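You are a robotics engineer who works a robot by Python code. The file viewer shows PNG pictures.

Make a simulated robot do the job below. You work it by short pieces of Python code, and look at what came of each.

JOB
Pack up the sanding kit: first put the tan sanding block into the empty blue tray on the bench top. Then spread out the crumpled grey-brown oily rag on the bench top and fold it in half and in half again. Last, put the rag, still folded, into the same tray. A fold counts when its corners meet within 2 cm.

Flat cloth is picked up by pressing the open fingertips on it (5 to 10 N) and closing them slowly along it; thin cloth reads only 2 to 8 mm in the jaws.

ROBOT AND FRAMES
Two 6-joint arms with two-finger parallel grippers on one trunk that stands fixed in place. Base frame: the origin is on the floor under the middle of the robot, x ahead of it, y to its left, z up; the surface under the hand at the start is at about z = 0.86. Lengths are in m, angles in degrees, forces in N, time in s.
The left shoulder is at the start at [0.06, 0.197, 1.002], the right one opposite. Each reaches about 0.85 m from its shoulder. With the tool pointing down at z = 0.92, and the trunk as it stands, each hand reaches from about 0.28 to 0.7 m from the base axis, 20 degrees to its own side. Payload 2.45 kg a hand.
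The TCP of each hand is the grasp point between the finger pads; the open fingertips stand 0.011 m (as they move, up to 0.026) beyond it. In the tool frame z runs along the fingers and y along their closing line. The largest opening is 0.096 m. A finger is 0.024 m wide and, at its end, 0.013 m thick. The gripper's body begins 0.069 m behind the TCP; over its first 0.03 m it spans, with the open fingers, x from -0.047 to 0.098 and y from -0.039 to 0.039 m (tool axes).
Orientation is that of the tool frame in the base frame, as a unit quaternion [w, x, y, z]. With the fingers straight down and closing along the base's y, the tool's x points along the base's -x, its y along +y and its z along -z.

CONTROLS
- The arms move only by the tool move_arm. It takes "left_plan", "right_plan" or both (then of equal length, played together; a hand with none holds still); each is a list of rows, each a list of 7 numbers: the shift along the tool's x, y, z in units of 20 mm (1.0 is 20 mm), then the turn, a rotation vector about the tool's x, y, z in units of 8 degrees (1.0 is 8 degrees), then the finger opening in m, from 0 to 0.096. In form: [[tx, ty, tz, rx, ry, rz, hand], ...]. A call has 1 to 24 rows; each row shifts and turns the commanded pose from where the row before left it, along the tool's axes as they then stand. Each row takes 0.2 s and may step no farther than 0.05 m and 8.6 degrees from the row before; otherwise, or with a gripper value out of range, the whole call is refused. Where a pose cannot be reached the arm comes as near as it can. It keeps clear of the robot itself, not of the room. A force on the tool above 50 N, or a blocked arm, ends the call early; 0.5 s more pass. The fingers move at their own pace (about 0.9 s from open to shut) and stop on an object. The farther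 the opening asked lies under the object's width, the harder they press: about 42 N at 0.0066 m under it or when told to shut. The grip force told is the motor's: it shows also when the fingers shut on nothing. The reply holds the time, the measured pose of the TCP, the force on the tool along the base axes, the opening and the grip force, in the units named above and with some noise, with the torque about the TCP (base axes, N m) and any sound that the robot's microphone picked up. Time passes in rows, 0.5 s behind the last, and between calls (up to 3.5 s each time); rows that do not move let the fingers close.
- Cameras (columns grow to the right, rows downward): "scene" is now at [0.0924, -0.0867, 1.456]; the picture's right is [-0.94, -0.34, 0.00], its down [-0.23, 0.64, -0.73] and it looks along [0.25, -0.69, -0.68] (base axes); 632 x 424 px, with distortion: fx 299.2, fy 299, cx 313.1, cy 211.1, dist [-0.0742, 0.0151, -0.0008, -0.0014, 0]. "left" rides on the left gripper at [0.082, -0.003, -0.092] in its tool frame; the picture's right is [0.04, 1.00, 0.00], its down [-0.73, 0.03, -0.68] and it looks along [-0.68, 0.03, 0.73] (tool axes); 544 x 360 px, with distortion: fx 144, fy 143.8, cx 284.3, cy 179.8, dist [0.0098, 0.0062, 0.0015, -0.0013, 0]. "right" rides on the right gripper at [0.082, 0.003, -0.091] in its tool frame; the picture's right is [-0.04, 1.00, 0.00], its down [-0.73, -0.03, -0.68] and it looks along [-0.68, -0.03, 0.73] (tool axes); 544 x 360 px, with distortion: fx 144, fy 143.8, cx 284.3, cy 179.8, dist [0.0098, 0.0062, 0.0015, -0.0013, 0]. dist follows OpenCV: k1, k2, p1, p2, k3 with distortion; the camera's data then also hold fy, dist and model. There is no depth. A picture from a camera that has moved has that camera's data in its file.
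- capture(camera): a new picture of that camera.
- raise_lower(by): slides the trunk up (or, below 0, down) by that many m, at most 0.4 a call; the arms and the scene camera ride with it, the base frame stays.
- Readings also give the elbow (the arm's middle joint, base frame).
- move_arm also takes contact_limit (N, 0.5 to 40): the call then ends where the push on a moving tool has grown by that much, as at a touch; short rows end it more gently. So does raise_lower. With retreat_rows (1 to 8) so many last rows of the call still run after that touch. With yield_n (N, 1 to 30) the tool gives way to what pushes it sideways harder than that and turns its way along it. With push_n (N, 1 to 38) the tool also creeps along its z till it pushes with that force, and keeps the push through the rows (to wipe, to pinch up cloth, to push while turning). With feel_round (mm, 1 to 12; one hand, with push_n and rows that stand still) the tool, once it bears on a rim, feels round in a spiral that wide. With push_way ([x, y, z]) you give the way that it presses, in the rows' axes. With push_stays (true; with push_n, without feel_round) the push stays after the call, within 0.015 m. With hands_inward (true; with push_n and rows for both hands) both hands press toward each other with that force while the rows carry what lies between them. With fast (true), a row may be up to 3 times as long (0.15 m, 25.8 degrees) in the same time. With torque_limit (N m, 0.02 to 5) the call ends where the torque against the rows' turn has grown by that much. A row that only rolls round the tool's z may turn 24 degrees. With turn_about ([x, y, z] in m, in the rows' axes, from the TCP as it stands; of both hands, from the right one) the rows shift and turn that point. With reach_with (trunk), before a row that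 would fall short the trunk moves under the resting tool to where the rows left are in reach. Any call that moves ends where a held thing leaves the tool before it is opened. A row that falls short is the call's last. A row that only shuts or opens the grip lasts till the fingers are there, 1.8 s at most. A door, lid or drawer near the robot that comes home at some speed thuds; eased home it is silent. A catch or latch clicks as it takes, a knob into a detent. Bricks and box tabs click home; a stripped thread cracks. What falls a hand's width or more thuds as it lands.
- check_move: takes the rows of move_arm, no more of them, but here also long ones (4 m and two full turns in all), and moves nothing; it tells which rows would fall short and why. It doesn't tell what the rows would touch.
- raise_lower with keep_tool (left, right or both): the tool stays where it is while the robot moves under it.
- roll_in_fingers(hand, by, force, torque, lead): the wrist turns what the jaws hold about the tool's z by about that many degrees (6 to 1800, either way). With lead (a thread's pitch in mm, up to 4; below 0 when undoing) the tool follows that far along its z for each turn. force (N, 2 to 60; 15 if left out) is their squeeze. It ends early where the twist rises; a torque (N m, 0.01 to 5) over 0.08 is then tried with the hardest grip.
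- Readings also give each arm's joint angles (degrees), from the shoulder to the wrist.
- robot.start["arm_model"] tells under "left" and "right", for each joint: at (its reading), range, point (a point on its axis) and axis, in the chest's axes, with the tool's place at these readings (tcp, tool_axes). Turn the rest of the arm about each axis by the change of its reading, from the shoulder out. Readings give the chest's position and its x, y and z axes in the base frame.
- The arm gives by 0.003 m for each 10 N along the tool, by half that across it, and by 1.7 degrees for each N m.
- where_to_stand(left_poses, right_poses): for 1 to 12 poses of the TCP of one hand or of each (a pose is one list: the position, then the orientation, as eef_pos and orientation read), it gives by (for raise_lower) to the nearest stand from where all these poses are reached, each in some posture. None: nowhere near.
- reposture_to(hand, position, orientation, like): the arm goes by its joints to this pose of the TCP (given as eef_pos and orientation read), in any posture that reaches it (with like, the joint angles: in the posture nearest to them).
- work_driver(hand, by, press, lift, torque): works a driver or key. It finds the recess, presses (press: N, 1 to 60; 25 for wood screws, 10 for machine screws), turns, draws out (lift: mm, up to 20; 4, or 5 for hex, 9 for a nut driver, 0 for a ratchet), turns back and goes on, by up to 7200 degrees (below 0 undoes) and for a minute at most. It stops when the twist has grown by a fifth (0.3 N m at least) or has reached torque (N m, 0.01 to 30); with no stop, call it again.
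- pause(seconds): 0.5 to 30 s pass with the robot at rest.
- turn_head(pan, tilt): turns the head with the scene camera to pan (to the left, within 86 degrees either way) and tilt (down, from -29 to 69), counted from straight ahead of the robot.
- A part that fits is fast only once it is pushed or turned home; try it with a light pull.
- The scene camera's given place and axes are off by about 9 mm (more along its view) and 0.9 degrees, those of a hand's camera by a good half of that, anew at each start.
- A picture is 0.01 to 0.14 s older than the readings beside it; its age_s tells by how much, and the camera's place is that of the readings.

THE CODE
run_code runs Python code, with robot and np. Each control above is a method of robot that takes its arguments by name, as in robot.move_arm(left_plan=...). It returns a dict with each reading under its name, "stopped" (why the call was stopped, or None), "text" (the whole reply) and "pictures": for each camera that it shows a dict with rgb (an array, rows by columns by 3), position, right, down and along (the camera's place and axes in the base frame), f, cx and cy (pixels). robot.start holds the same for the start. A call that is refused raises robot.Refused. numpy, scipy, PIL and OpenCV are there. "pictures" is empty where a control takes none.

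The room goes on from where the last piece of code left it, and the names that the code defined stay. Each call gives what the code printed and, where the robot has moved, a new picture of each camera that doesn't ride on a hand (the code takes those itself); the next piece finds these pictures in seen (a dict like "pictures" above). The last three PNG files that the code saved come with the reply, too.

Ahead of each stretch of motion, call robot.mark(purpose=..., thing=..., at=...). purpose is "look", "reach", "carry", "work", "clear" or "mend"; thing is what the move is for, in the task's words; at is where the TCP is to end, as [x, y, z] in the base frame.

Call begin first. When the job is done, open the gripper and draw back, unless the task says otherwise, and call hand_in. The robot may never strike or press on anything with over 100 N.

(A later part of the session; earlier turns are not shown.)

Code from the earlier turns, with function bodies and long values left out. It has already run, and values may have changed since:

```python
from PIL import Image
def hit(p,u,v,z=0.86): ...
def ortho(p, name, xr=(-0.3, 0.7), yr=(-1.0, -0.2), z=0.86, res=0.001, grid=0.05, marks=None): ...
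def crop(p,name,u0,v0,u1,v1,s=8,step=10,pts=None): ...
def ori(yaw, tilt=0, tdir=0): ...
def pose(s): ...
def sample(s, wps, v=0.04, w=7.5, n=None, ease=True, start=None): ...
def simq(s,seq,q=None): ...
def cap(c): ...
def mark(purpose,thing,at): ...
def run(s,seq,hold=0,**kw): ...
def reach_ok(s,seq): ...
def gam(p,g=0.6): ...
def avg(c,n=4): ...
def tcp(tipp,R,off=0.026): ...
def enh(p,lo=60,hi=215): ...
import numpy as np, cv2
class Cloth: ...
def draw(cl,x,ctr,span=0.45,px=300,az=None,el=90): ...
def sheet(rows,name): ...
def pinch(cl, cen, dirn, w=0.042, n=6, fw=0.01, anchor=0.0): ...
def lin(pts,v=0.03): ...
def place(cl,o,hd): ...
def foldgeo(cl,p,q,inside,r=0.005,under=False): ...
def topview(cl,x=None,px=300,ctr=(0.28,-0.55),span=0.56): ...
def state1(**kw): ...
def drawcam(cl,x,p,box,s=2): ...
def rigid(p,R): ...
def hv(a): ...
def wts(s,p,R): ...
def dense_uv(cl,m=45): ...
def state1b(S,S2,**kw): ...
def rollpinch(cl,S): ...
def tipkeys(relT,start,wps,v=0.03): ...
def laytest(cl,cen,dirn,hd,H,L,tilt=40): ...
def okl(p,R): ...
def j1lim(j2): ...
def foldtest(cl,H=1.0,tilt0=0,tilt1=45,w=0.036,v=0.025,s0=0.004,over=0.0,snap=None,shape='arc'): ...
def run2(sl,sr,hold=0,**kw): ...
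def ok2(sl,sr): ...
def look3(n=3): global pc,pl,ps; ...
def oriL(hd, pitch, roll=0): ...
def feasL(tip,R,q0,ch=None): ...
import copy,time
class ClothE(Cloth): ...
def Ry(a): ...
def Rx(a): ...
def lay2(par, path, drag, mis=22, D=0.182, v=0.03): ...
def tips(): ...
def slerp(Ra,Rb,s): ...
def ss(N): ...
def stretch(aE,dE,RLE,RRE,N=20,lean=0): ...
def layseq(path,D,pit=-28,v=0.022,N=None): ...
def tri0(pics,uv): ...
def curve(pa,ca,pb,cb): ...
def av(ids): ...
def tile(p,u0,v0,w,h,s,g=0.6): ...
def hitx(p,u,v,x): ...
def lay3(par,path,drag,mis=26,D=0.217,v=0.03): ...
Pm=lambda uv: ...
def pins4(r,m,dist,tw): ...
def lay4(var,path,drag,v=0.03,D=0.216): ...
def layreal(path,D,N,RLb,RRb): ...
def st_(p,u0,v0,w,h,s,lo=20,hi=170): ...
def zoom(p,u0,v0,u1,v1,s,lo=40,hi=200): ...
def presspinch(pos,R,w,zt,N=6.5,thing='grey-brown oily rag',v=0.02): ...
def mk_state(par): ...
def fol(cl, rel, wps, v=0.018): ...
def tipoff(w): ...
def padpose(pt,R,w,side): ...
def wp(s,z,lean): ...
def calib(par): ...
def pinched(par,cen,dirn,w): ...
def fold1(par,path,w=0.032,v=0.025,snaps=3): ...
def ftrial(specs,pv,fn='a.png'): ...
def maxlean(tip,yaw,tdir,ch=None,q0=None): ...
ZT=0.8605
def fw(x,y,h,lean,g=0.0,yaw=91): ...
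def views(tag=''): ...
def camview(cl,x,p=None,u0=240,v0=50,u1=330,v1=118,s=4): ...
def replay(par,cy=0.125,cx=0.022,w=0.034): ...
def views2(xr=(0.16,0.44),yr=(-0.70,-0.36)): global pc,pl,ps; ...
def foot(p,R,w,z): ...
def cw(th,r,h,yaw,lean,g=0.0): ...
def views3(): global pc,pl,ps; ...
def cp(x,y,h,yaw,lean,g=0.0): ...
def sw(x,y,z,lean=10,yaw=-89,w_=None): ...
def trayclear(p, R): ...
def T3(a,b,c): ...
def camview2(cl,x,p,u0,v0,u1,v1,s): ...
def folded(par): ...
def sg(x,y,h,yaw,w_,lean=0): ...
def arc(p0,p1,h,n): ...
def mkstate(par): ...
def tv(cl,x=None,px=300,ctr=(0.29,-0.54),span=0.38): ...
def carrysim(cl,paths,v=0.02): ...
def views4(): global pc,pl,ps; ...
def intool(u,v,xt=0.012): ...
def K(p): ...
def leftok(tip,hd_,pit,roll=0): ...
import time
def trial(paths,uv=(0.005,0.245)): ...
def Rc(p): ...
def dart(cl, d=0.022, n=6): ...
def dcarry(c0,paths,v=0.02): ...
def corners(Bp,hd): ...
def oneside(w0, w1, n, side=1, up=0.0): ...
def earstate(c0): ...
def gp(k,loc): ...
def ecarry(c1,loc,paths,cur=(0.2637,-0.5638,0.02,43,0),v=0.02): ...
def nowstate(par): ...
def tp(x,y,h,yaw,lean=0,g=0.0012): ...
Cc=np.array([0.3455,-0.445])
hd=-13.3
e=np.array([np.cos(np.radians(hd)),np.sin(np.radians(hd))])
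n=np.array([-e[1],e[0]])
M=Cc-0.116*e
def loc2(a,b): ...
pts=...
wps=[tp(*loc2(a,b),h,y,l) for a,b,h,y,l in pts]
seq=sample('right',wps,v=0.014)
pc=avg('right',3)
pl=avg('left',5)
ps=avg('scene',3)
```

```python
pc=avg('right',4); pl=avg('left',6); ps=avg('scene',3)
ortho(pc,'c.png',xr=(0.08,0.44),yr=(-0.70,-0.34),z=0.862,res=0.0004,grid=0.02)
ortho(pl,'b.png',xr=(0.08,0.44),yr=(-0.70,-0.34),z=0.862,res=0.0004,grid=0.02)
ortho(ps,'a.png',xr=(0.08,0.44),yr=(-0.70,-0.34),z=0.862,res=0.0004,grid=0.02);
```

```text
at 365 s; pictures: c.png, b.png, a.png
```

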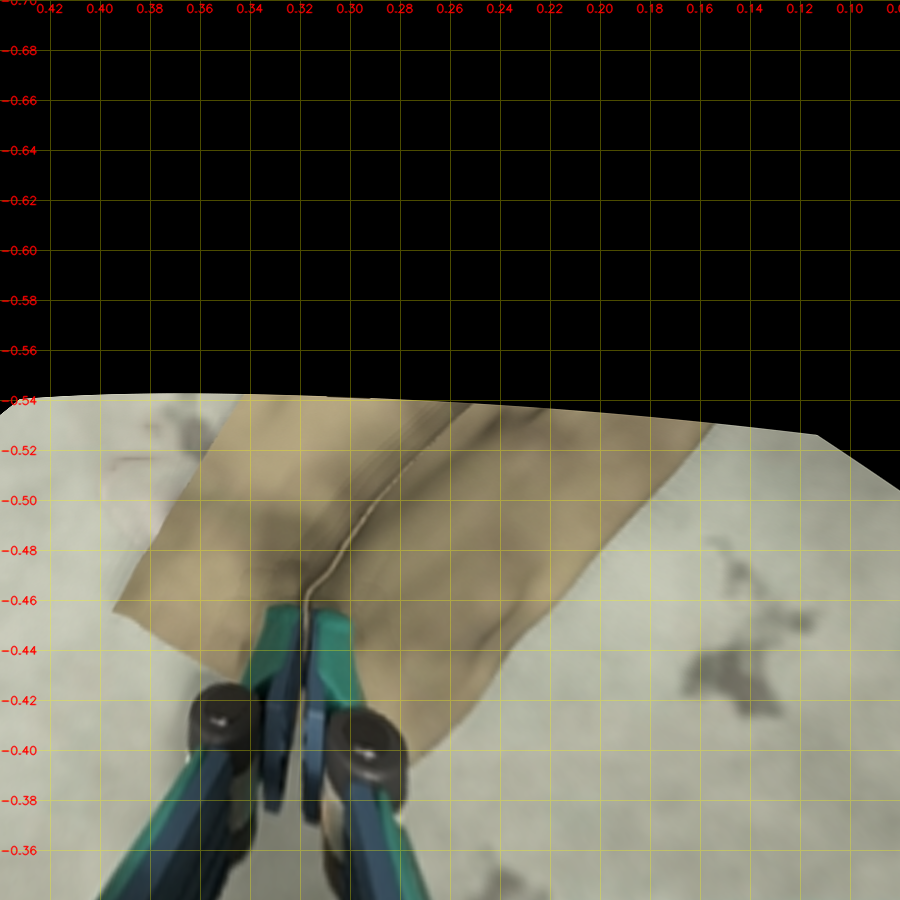

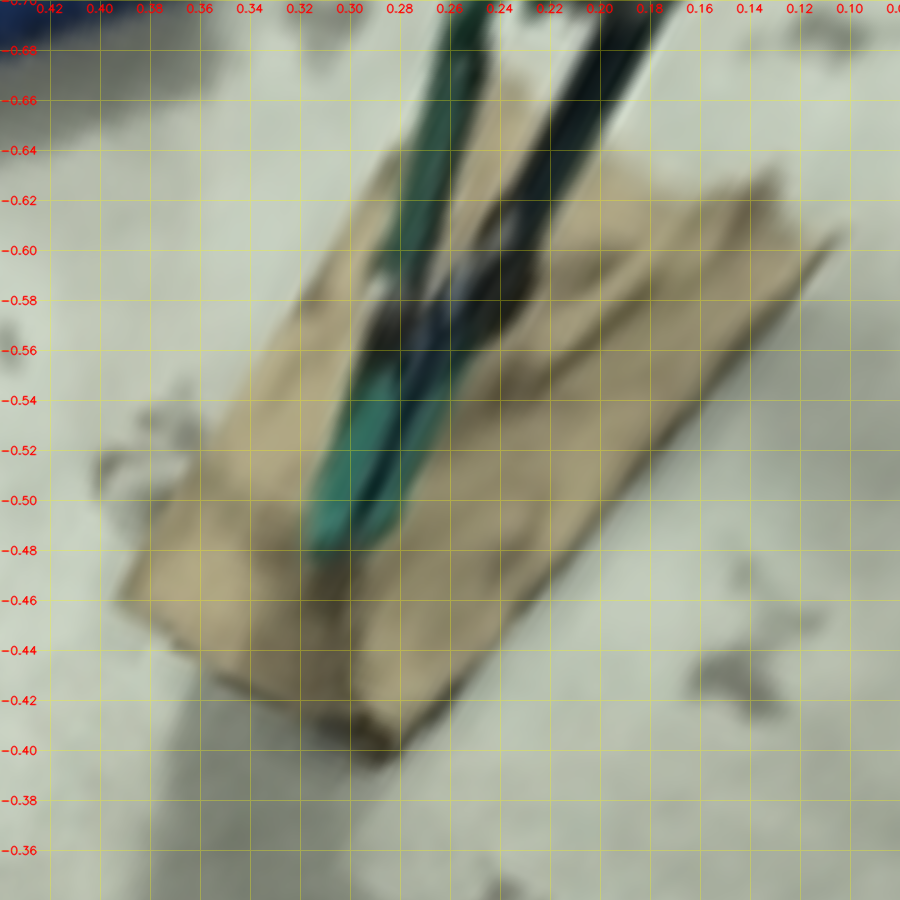

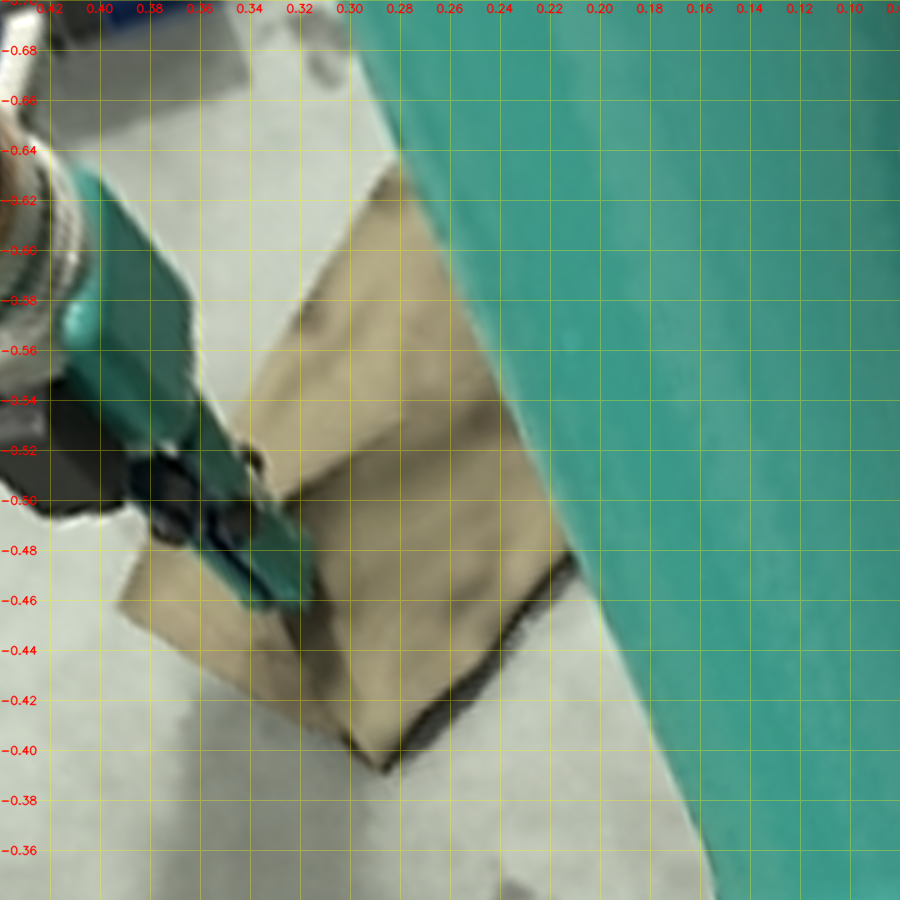

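```python
pathO=[(0.248,-0.545,0.06,44,0),(0.226,-0.519,0.088,46,0),(0.200,-0.490,0.098,49,0),(0.172,-0.460,0.083,52,0),(0.150,-0.436,0.052,55,0)]
pathF=[(*loc2(a,b),h,y,l) for a,b,h,y,l in pts]
def openstate(par,off=(0.016,0.016)):
    c=Cloth(S=0.232,S2=0.25,**par); place(c,(0.062,-0.637),-13.3); c.settle(0.05)
    S2=c.S2; cen=np.array([off[0],S2-off[1]]); a=np.radians(55+13.3-20); ex=-np.array([np.cos(a),np.sin(a)]); ez=np.array([-np.sin(a),np.cos(a)])
    loc=np.array([(0.010,0),(-0.010,0),(0,0.012)]); X=c.pin([np.clip(cen+a_*ex+b*ez,0,[0.232,0.25]) for a_,b in loc]); c.last=None
    tgt=gp(np.array(pathO[-1]),loc); c.follow([X+(tgt-X)*s for s in np.linspace(0.1,1,10)],dt=0.1); c.settle(0.1,tgt); return c,loc
def hcarry(c1,loc,paths,cur,v=0.016):
    c=copy.deepcopy(c1); st=[]
    for pth in paths:
        Kk=lin([list(cur)]+[list(q) for q in pth],v); ks=[gp(k,loc) for k in Kk]; c.follow(ks); c.settle(0.1,ks[-1]); cur=Kk[-1]; st.append(c.x.copy())
    return c,st
t0=time.time(); ims=[]; RES={}
for nm,par in dict(a=dict(c=0.015,k=15,mu=1.0,mus=0.8),b=dict(c=0.022,k=15,mu=0.6,mus=0.6),c=dict(c=0.028,k=15,mu=0.6,mus=0.6),d=dict(c=0.022,k=15,mu=0.35,mus=0.5),e=dict(c=0.018,k=60,mu=0.5,mus=0.5),f=dict(c=0.035,k=30,mu=0.8,mus=0.8)).items():
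    par=dict(par,N=11,diag=1); c1,loc=openstate(par); c,st=hcarry(c1,loc,[pathF],pathO[-1]); RES[nm]=c
    print(nm,c.corners()[:,:2].round(3).tolist(),round(time.time()-t0)); ims.append(tv(c,ctr=(0.26,-0.52),px=330))
Image.fromarray(np.vstack([np.hstack(ims[:3]),np.hstack(ims[3:])])).save('a.png')
```

```text
a [[0.115, -0.558], [0.285, -0.69], [0.35, -0.448], [0.324, -0.456]] 5
b [[0.18, -0.643], [0.266, -0.686], [0.392, -0.47], [0.327, -0.456]] 8
c [[0.182, -0.642], [0.265, -0.688], [0.395, -0.474], [0.327, -0.456]] 10
d [[0.183, -0.634], [0.261, -0.686], [0.409, -0.484], [0.327, -0.457]] 13
e [[0.178, -0.639], [0.262, -0.685], [0.399, -0.475], [0.326, -0.456]] 16
f [[0.185, -0.649], [0.266, -0.69], [0.393, -0.475], [0.328, -0.456]] 18
at 365 s; pictures: a.png
```

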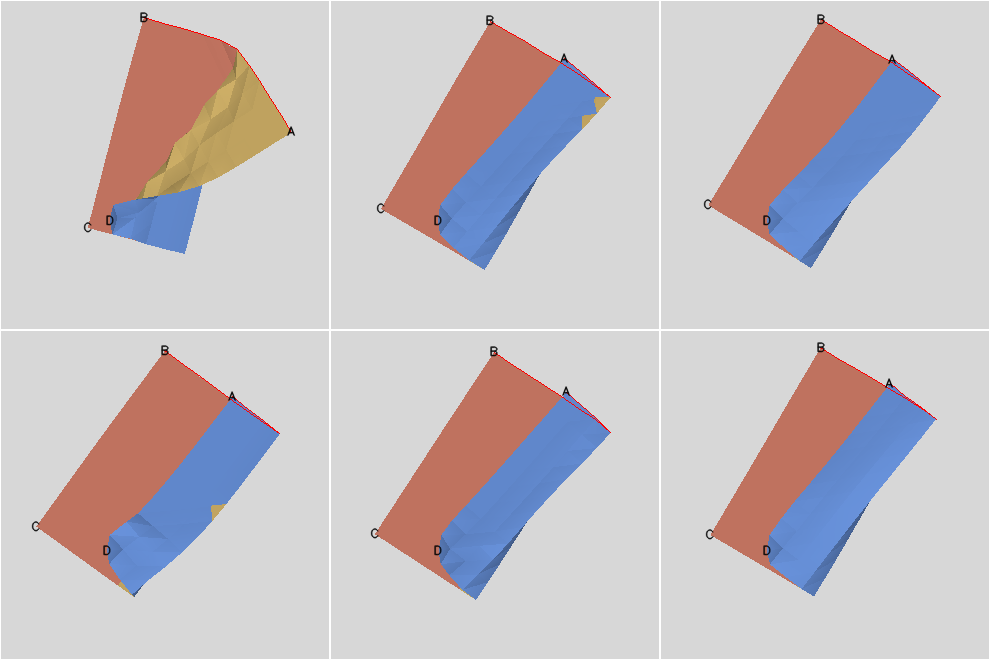

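```python
def rel(c):
    A_,B_,C_,D_=c.corners(); nn=(C_-B_)[:2]; nn/=np.linalg.norm(nn); ee=np.array([nn[1],-nn[0]])
    return 'hd %.0f C %s A-B (%.3f,%.3f) D-C (%.3f,%.3f)'%(np.degrees(np.arctan2(ee[1],ee[0])),C_[:2].round(3),(A_-B_)[:2]@ee,(A_-B_)[:2]@nn,(D_-C_)[:2]@ee,(D_-C_)[:2]@nn)
cur=pathF[-1]; t0=time.time(); rows_=[]
cands={'low':[(0.35,-0.462,0.018,85,20),(0.378,-0.468,0.012,80,25)],
 'high':[(0.33,-0.455,0.06,85,15),(0.36,-0.462,0.05,82,20),(0.378,-0.468,0.012,80,25)],
 'along':[(0.34,-0.435,0.03,88,20),(0.37,-0.425,0.025,88,25),(0.39,-0.44,0.012,85,25)],
 'far':[(0.335,-0.48,0.04,80,20),(0.36,-0.49,0.03,75,25),(0.378,-0.475,0.012,75,25)],
 'vhigh':[(0.32,-0.45,0.09,85,10),(0.35,-0.46,0.08,82,20),(0.378,-0.468,0.012,80,25)]}
for m in 'be':
    ims=[]
    for nm,pth in cands.items():
        c,st=hcarry(RES[m],loc,[pth],cur,v=0.012); c.release(0.3); print(m,nm,rel(c),round(time.time()-t0)); ims.append(tv(c,ctr=(0.28,-0.52),px=280))
    rows_.append(np.hstack(ims))
Image.fromarray(np.vstack(rows_)).save('a.png')
```

```text
b low hd -36 C [ 0.412 -0.475] A-B (-0.047,-0.000) D-C (-0.045,0.001) 3
b high hd -37 C [ 0.414 -0.477] A-B (-0.047,-0.000) D-C (-0.046,0.001) 6
b along hd -45 C [ 0.442 -0.477] A-B (-0.046,0.004) D-C (-0.047,0.004) 8
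b far hd -33 C [ 0.4   -0.476] A-B (0.001,0.003) D-C (-0.002,0.003) 12
b vhigh hd -39 C [ 0.419 -0.481] A-B (-0.047,0.000) D-C (-0.046,0.001) 16
e low hd -46 C [ 0.433 -0.504] A-B (-0.046,0.000) D-C (-0.047,0.000) 21
e high hd -46 C [ 0.439 -0.5  ] A-B (-0.084,-0.008) D-C (-0.047,-0.010) 23
e along hd -46 C [ 0.445 -0.477] A-B (-0.046,0.000) D-C (-0.047,0.000) 26
e far hd -35 C [ 0.404 -0.477] A-B (0.000,0.001) D-C (-0.000,0.001) 29
e vhigh hd -46 C [ 0.436 -0.498] A-B (-0.047,-0.000) D-C (-0.047,-0.000) 33
at 365 s; pictures: a.png
```

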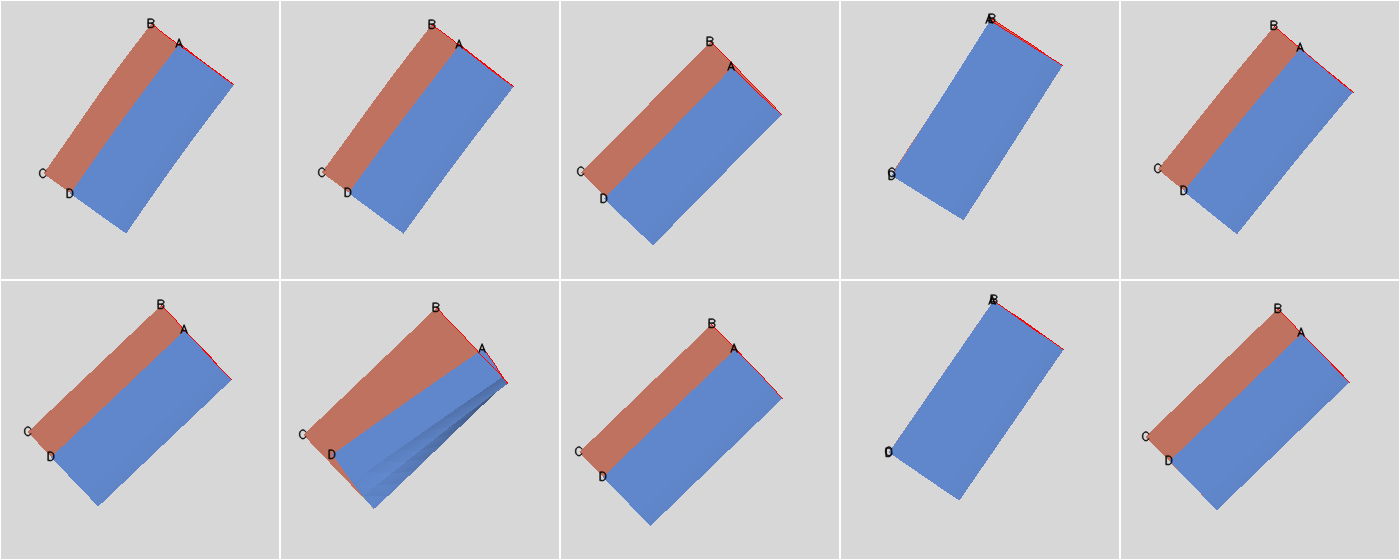

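```python
t0=time.time(); MOD={}
for nm,par in dict(g=dict(N=9,c=0.018,k=30,mu=0.6,mus=0.6,diag=1),h=dict(N=13,c=0.018,k=30,mu=0.7,mus=0.6,diag=1),i=dict(N=11,c=0.018,k=15,mu=0.8,mus=0.6,diag=0),j=dict(N=12,c=0.018,k=20,mu=0.8,mus=0.65,diag=1),k=dict(N=11,c=0.017,k=20,mu=0.8,mus=0.7,diag=1),l=dict(N=13,c=0.02,k=15,mu=1.0,mus=0.8,diag=0)).items():
    c1,loc=openstate(par); c,st=hcarry(c1,loc,[pathF],pathO[-1]); RES[nm]=c
    print(nm,c.corners()[:,:2].round(3).tolist(),round(time.time()-t0))
ims=[tv(RES[k],ctr=(0.26,-0.52),px=330) for k in 'ghijkl']
Image.fromarray(np.vstack([np.hstack(ims[:3]),np.hstack(ims[3:])])).save('a.png')
```

```text
g [[0.17, -0.597], [0.265, -0.683], [0.399, -0.472], [0.327, -0.456]] 3
h [[0.193, -0.651], [0.265, -0.684], [0.388, -0.467], [0.325, -0.456]] 8
i [[0.195, -0.654], [0.282, -0.687], [0.359, -0.449], [0.319, -0.456]] 13
j [[0.11, -0.548], [0.282, -0.689], [0.36, -0.451], [0.325, -0.456]] 17
k [[0.119, -0.554], [0.284, -0.69], [0.353, -0.449], [0.329, -0.457]] 20
l [[0.236, -0.672], [0.275, -0.687], [0.371, -0.456], [0.322, -0.456]] 26
at 365 s; pictures: a.png
```

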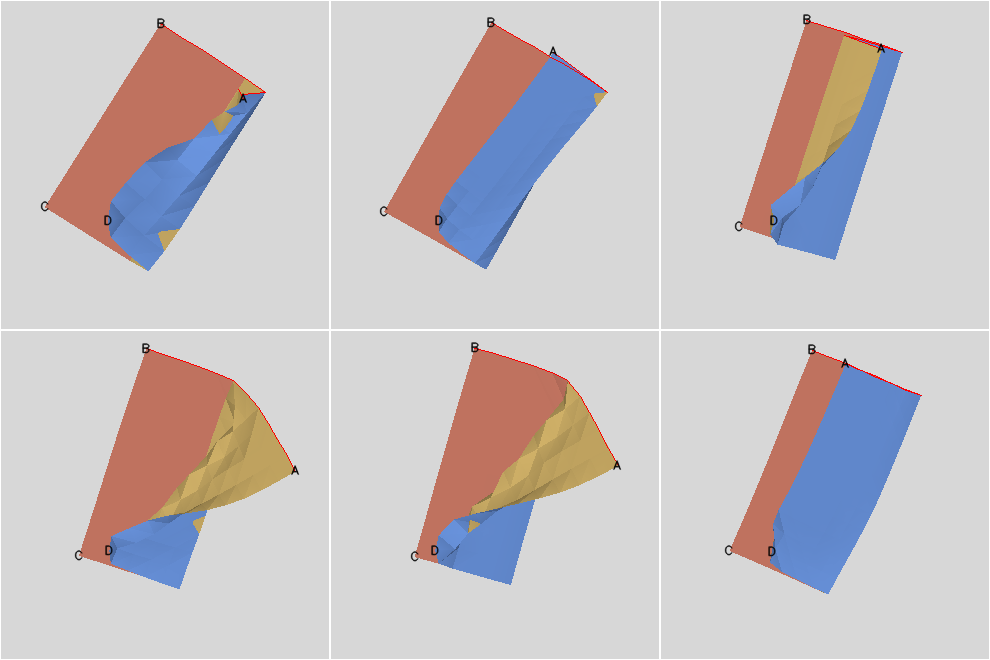

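```python
pl=avg('left',10); crop(enh(pl,30,205),'b.png',272,54,322,110,s=18,step=5)
t0=time.time(); rows_=[]
def cand(c,dn,h,lean=20,yaw=75):
    A_,B_,C_,D_=c.corners(); nn=(C_-B_)[:2]; nn/=np.linalg.norm(nn); ee=np.array([nn[1],-nn[0]])
    f=lambda a,b,h_,y,l:(*(C_[:2]+a*ee+b*nn),h_,y,l)
    return [f(-0.05,-0.03+dn*0.7,h,80,15),f(-0.025,-0.02+dn,h*0.75,yaw,lean),f(-0.012,-0.016,0.012,yaw,lean)]
for m in 'begh':
    ims=[]
    for dn,h in [(0,0.04),(-0.02,0.04),(-0.04,0.04),(-0.03,0.02)]:
        c,st=hcarry(RES[m],loc,[cand(RES[m],dn,h)],cur,v=0.014); c.release(0.25); print(m,dn,h,rel(c),round(time.time()-t0)); ims.append(tv(c,ctr=(0.28,-0.52),px=250))
    rows_.append(np.hstack(ims))
Image.fromarray(np.vstack(rows_)).save('a.png')
```

```text
b 0 0.04 hd -33 C [ 0.4   -0.474] A-B (-0.046,-0.009) D-C (-0.001,-0.012) 2
b -0.02 0.04 hd -32 C [ 0.398 -0.474] A-B (-0.001,-0.000) D-C (-0.000,0.000) 4
b -0.04 0.04 hd -32 C [ 0.397 -0.474] A-B (-0.001,0.001) D-C (-0.001,0.001) 8
b -0.03 0.02 hd -32 C [ 0.398 -0.474] A-B (-0.001,0.000) D-C (-0.000,0.001) 10
e 0 0.04 hd -36 C [ 0.414 -0.477] A-B (-0.042,-0.010) D-C (-0.007,-0.013) 13
e -0.02 0.04 hd -36 C [ 0.406 -0.481] A-B (-0.000,-0.000) D-C (-0.000,0.000) 15
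e -0.04 0.04 hd -36 C [ 0.406 -0.481] A-B (-0.000,0.000) D-C (-0.000,0.000) 18
e -0.03 0.02 hd -36 C [ 0.406 -0.48 ] A-B (-0.000,-0.000) D-C (-0.000,-0.000) 21
g 0 0.04 hd -40 C [ 0.427 -0.481] A-B (-0.119,0.028) D-C (-0.017,-0.020) 22
g -0.02 0.04 hd -35 C [ 0.407 -0.477] A-B (-0.058,0.008) D-C (-0.000,-0.004) 23
g -0.04 0.04 hd -34 C [ 0.405 -0.475] A-B (-0.070,0.036) D-C (0.000,-0.003) 25
g -0.03 0.02 hd -35 C [ 0.408 -0.475] A-B (-0.095,0.021) D-C (0.001,-0.004) 26
h 0 0.04 hd -31 C [ 0.394 -0.469] A-B (-0.000,0.001) D-C (-0.001,0.001) 31
h -0.02 0.04 hd -31 C [ 0.392 -0.469] A-B (0.000,0.001) D-C (-0.000,0.001) 36
h -0.04 0.04 hd -31 C [ 0.391 -0.469] A-B (0.000,0.001) D-C (-0.000,0.001) 43
h -0.03 0.02 hd -31 C [ 0.392 -0.469] A-B (0.000,0.001) D-C (-0.000,0.001) 48
at 365 s; pictures: b.png, a.png
```

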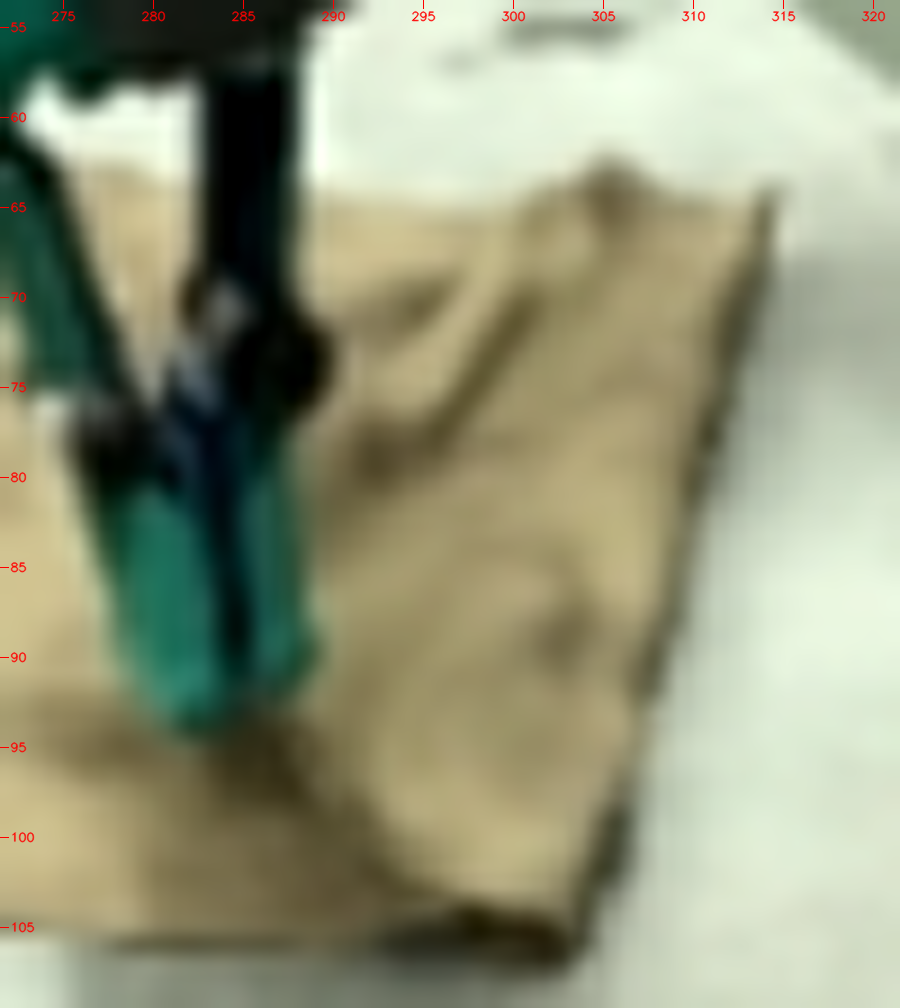

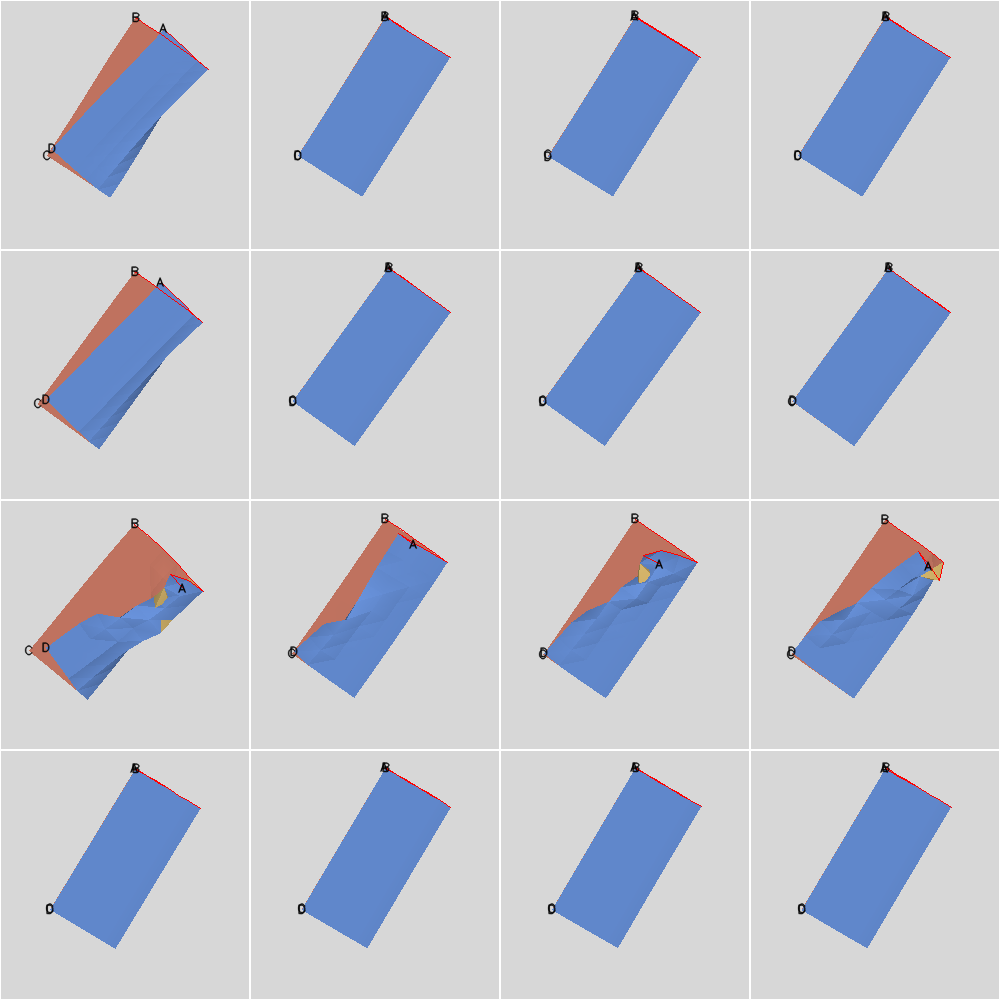

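```python
Cc=np.array([0.394,-0.457]); hd=-32.5; e=np.array([np.cos(np.radians(hd)),np.sin(np.radians(hd))]); n=np.array([-e[1],e[0]])
def lc(a,b): return Cc+a*e+b*n
wps=[tp(*lc(-0.048,-0.052),0.04,80,16),tp(*lc(-0.022,-0.05),0.03,75,20)]
seq=sample('right',wps,v=0.01)
print(len(seq),reach_ok('right',seq))
mark('work','grey-brown oily rag',wps[-1][0])
r=run('right',seq)
def v5(xr=(0.10,0.46),yr=(-0.70,-0.34)):
    global pc,pl,ps
    pc=avg('right',3); crop(gam(pc,0.7),'c.png',140,0,460,240,s=3,step=20)
    pl=avg('left',5); crop(enh(pl,20,215),'b.png',240,50,330,118,s=12,step=5)
    ps=avg('scene',2); ortho(ps,'a.png',xr=xr,yr=yr,z=0.862,res=0.0004,grid=0.02)
v5()
```

```text
8 True
right p [ 0.3566 -0.4892  0.9163] z [-0.33  0.09 -0.94] y [-0.91  0.24  0.34] F [0.0, -0.5, -0.2] w 0.0016 gf 42.0 q [34.3, 23.6, 0.0, 87.4, -22.8, 78.5, -99.5]
t 366.5 stopped None chest z 1.0003 ["right joints allow a turn about the tool's z of: [270.0, -70.0]"]
at 367 s; pictures: scene, c.png, b.png, a.png
```

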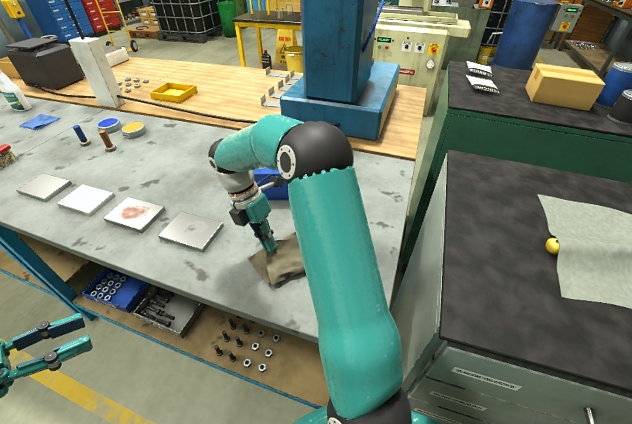

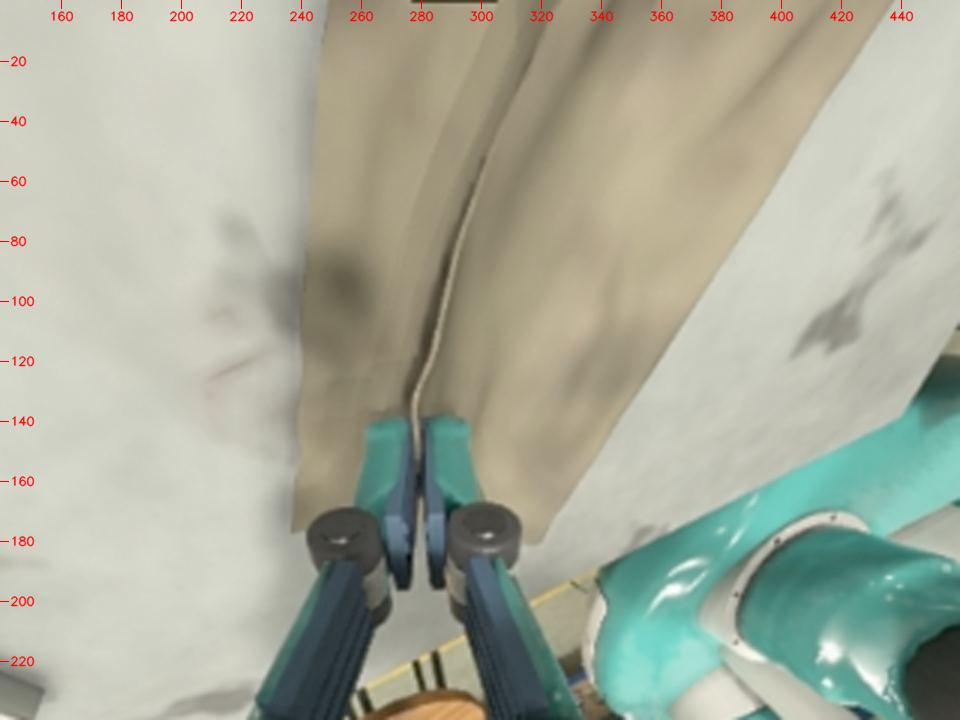

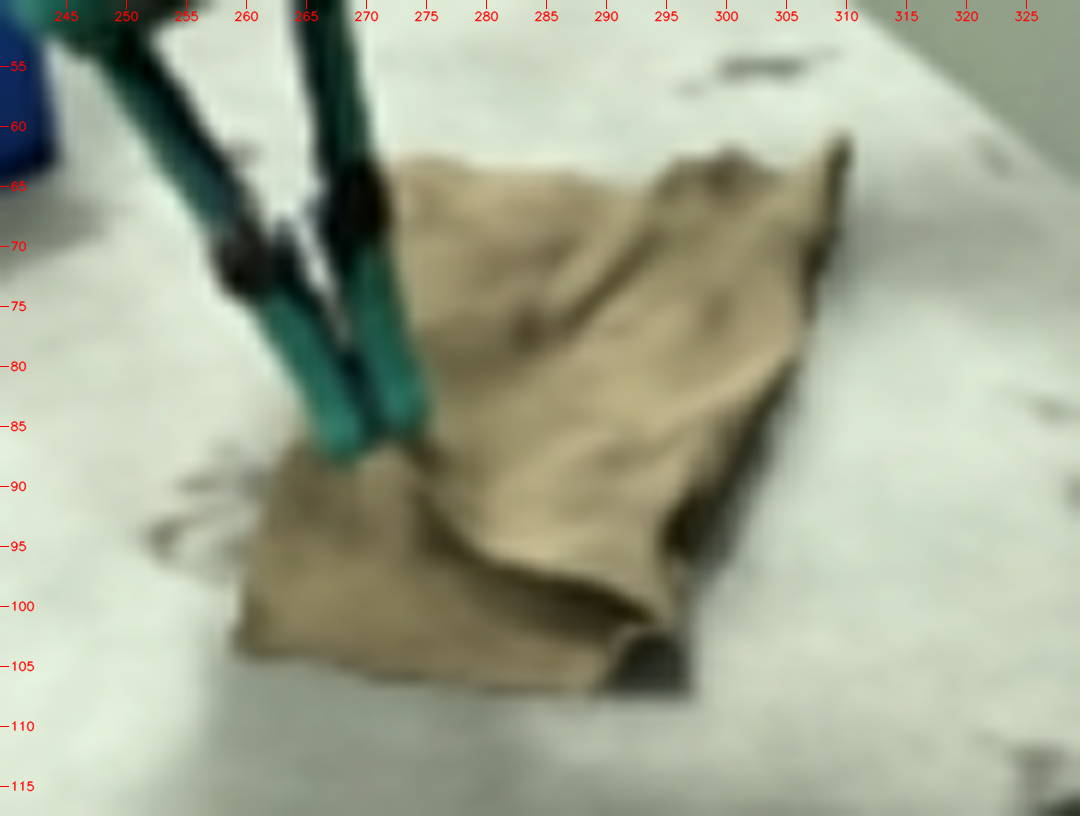

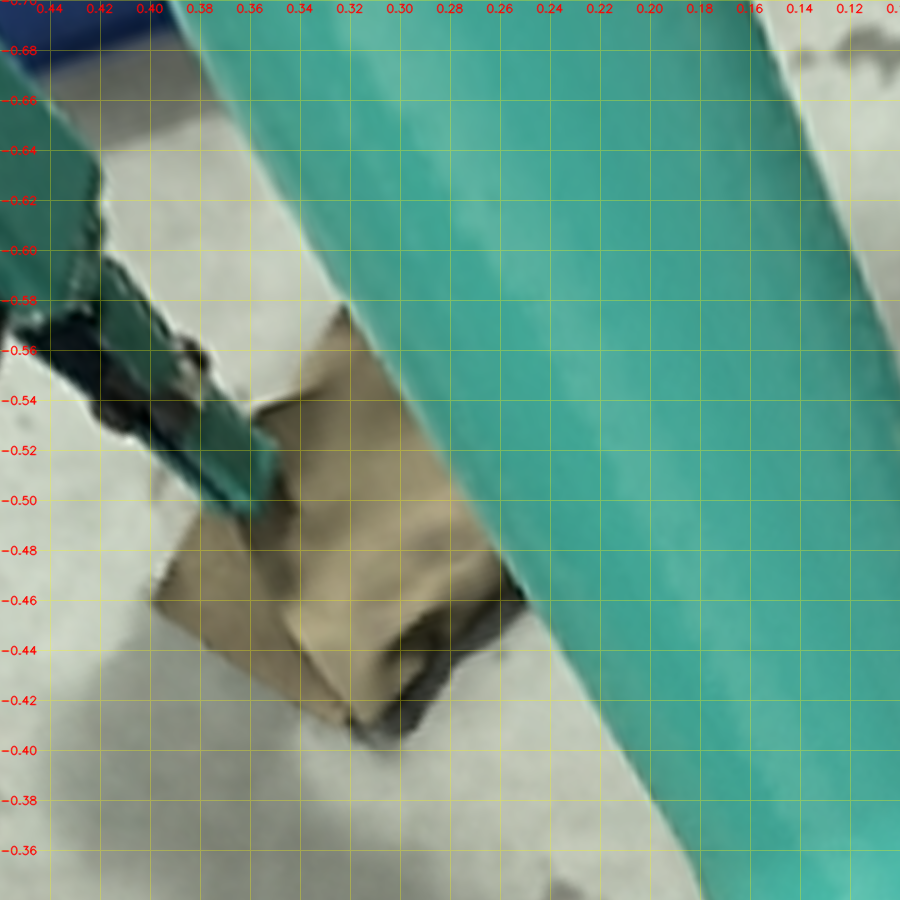

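```python
Cc=hit(pc,237,177,0.860)[:2]; print(Cc)
Cc=np.array([0.399,-0.459]); hd=-33; e=np.array([np.cos(np.radians(hd)),np.sin(np.radians(hd))]); n=np.array([-e[1],e[0]])
wps=[tp(*lc(-0.014,-0.04),0.024,74,20),tp(*lc(-0.015,-0.02),0.015,76,18)]
seq=sample('right',wps,v=0.008)
mark('work','grey-brown oily rag',wps[-1][0])
r=run('right',seq)
v5()
```

```text
[ 0.401067   -0.45801314]
right p [ 0.3829 -0.4702  0.9002] z [-0.31  0.08 -0.95] y [-0.92  0.23  0.32] F [-0.2, -0.8, -0.5] w 0.0016 gf 41.7 q [31.1, 26.1, 0.0, 87.5, -22.8, 75.6, -96.5]
t 368.2 stopped None chest z 1.0003 ["right joints allow a turn about the tool's z of: [260.0, -70.0]"]
at 368 s; pictures: scene, c.png, b.png, a.png
```

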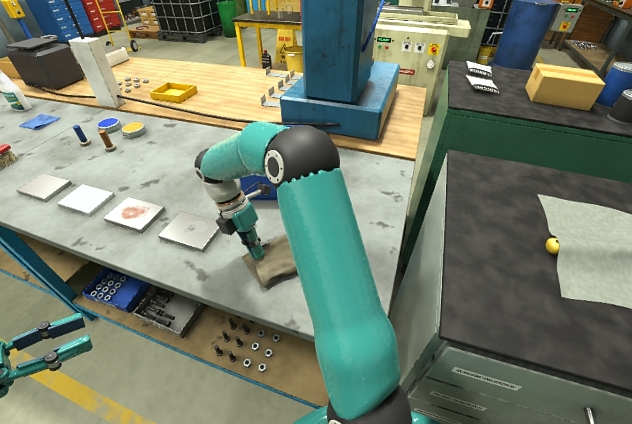

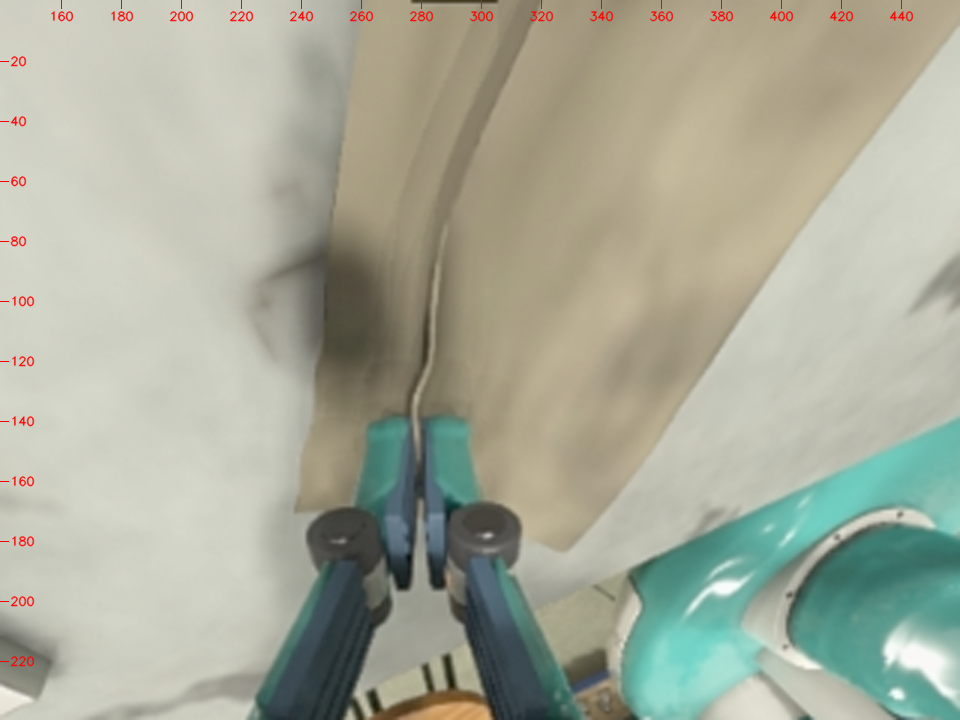

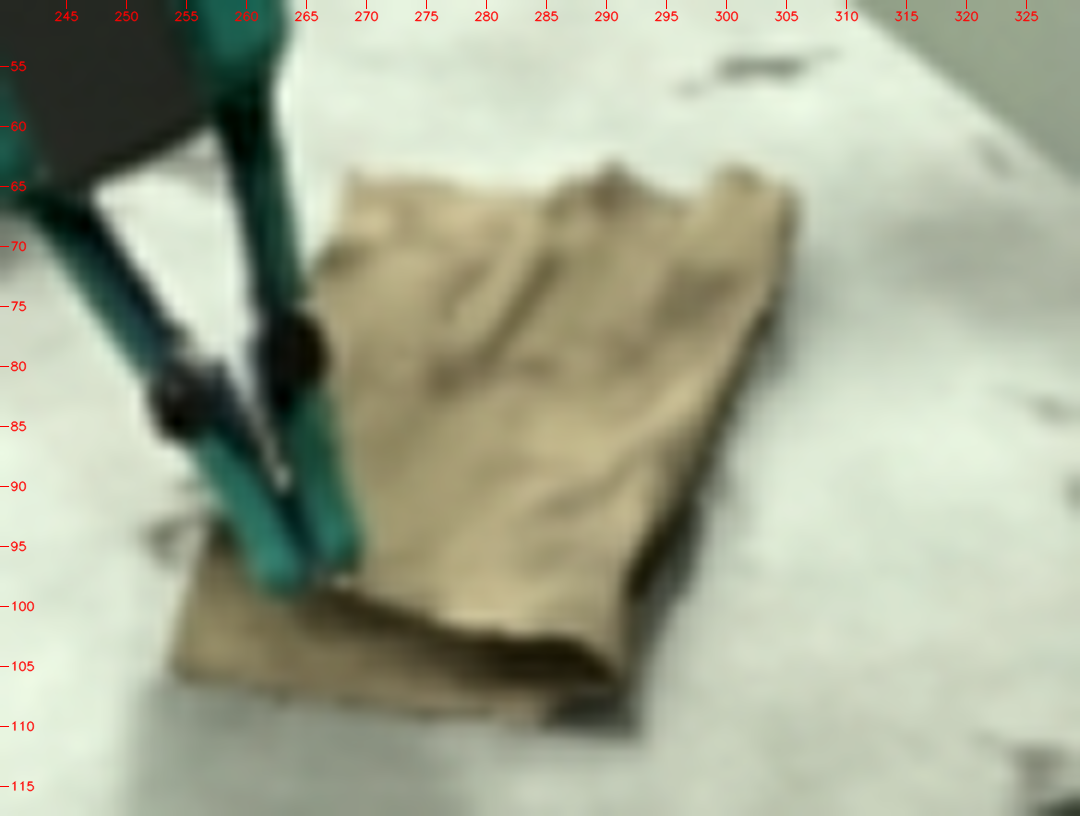

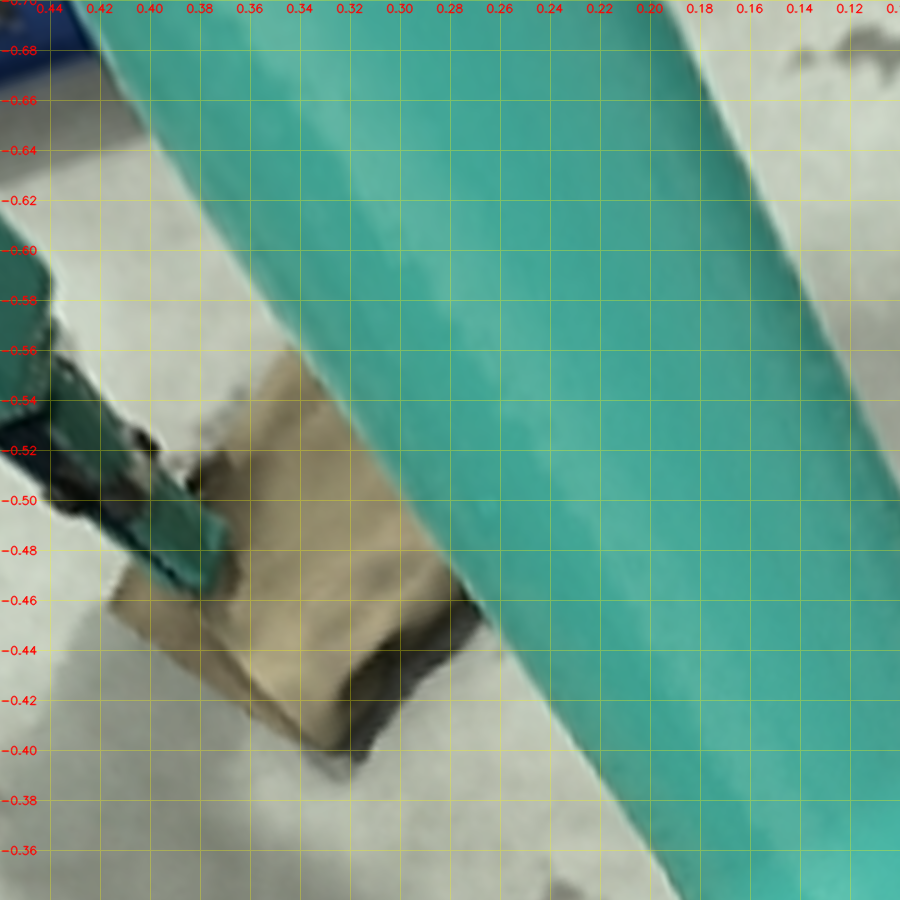

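```python
import os; print(os.cpu_count())
pl=avg('left',10); pc=avg('right',4); ps=avg('scene',3)
ortho(pl,'b.png',xr=(0.10,0.46),yr=(-0.70,-0.34),z=0.862,res=0.0004,grid=0.02)
ortho(pc,'c.png',xr=(0.10,0.46),yr=(-0.70,-0.34),z=0.862,res=0.0004,grid=0.02)
print('C',hit(pc,238,170,0.860),hit(pl,253.7,105.5,0.861),'B',hit(pl,268.3,64,0.861),'A',hit(pl,290.5,63.5,0.872),hit(pl,286,65,0.866),'crease far',hit(pl,305.5,66,0.868))
p,R=pose('right'); print('tip',p+R[:,2]*0.026)
```

```text
2
C [ 0.41947072 -0.4562518   0.86      ] [ 0.41679235 -0.4617483   0.861     ] B [ 0.2710533 -0.6739407  0.861    ] A [ 0.20371892 -0.62259154  0.872     ] [ 0.21752704 -0.63161347  0.866     ] crease far [ 0.15520096 -0.59327543  0.868     ]
tip [ 0.37491308 -0.46822622  0.87553599]
at 368 s; pictures: b.png, c.png
```

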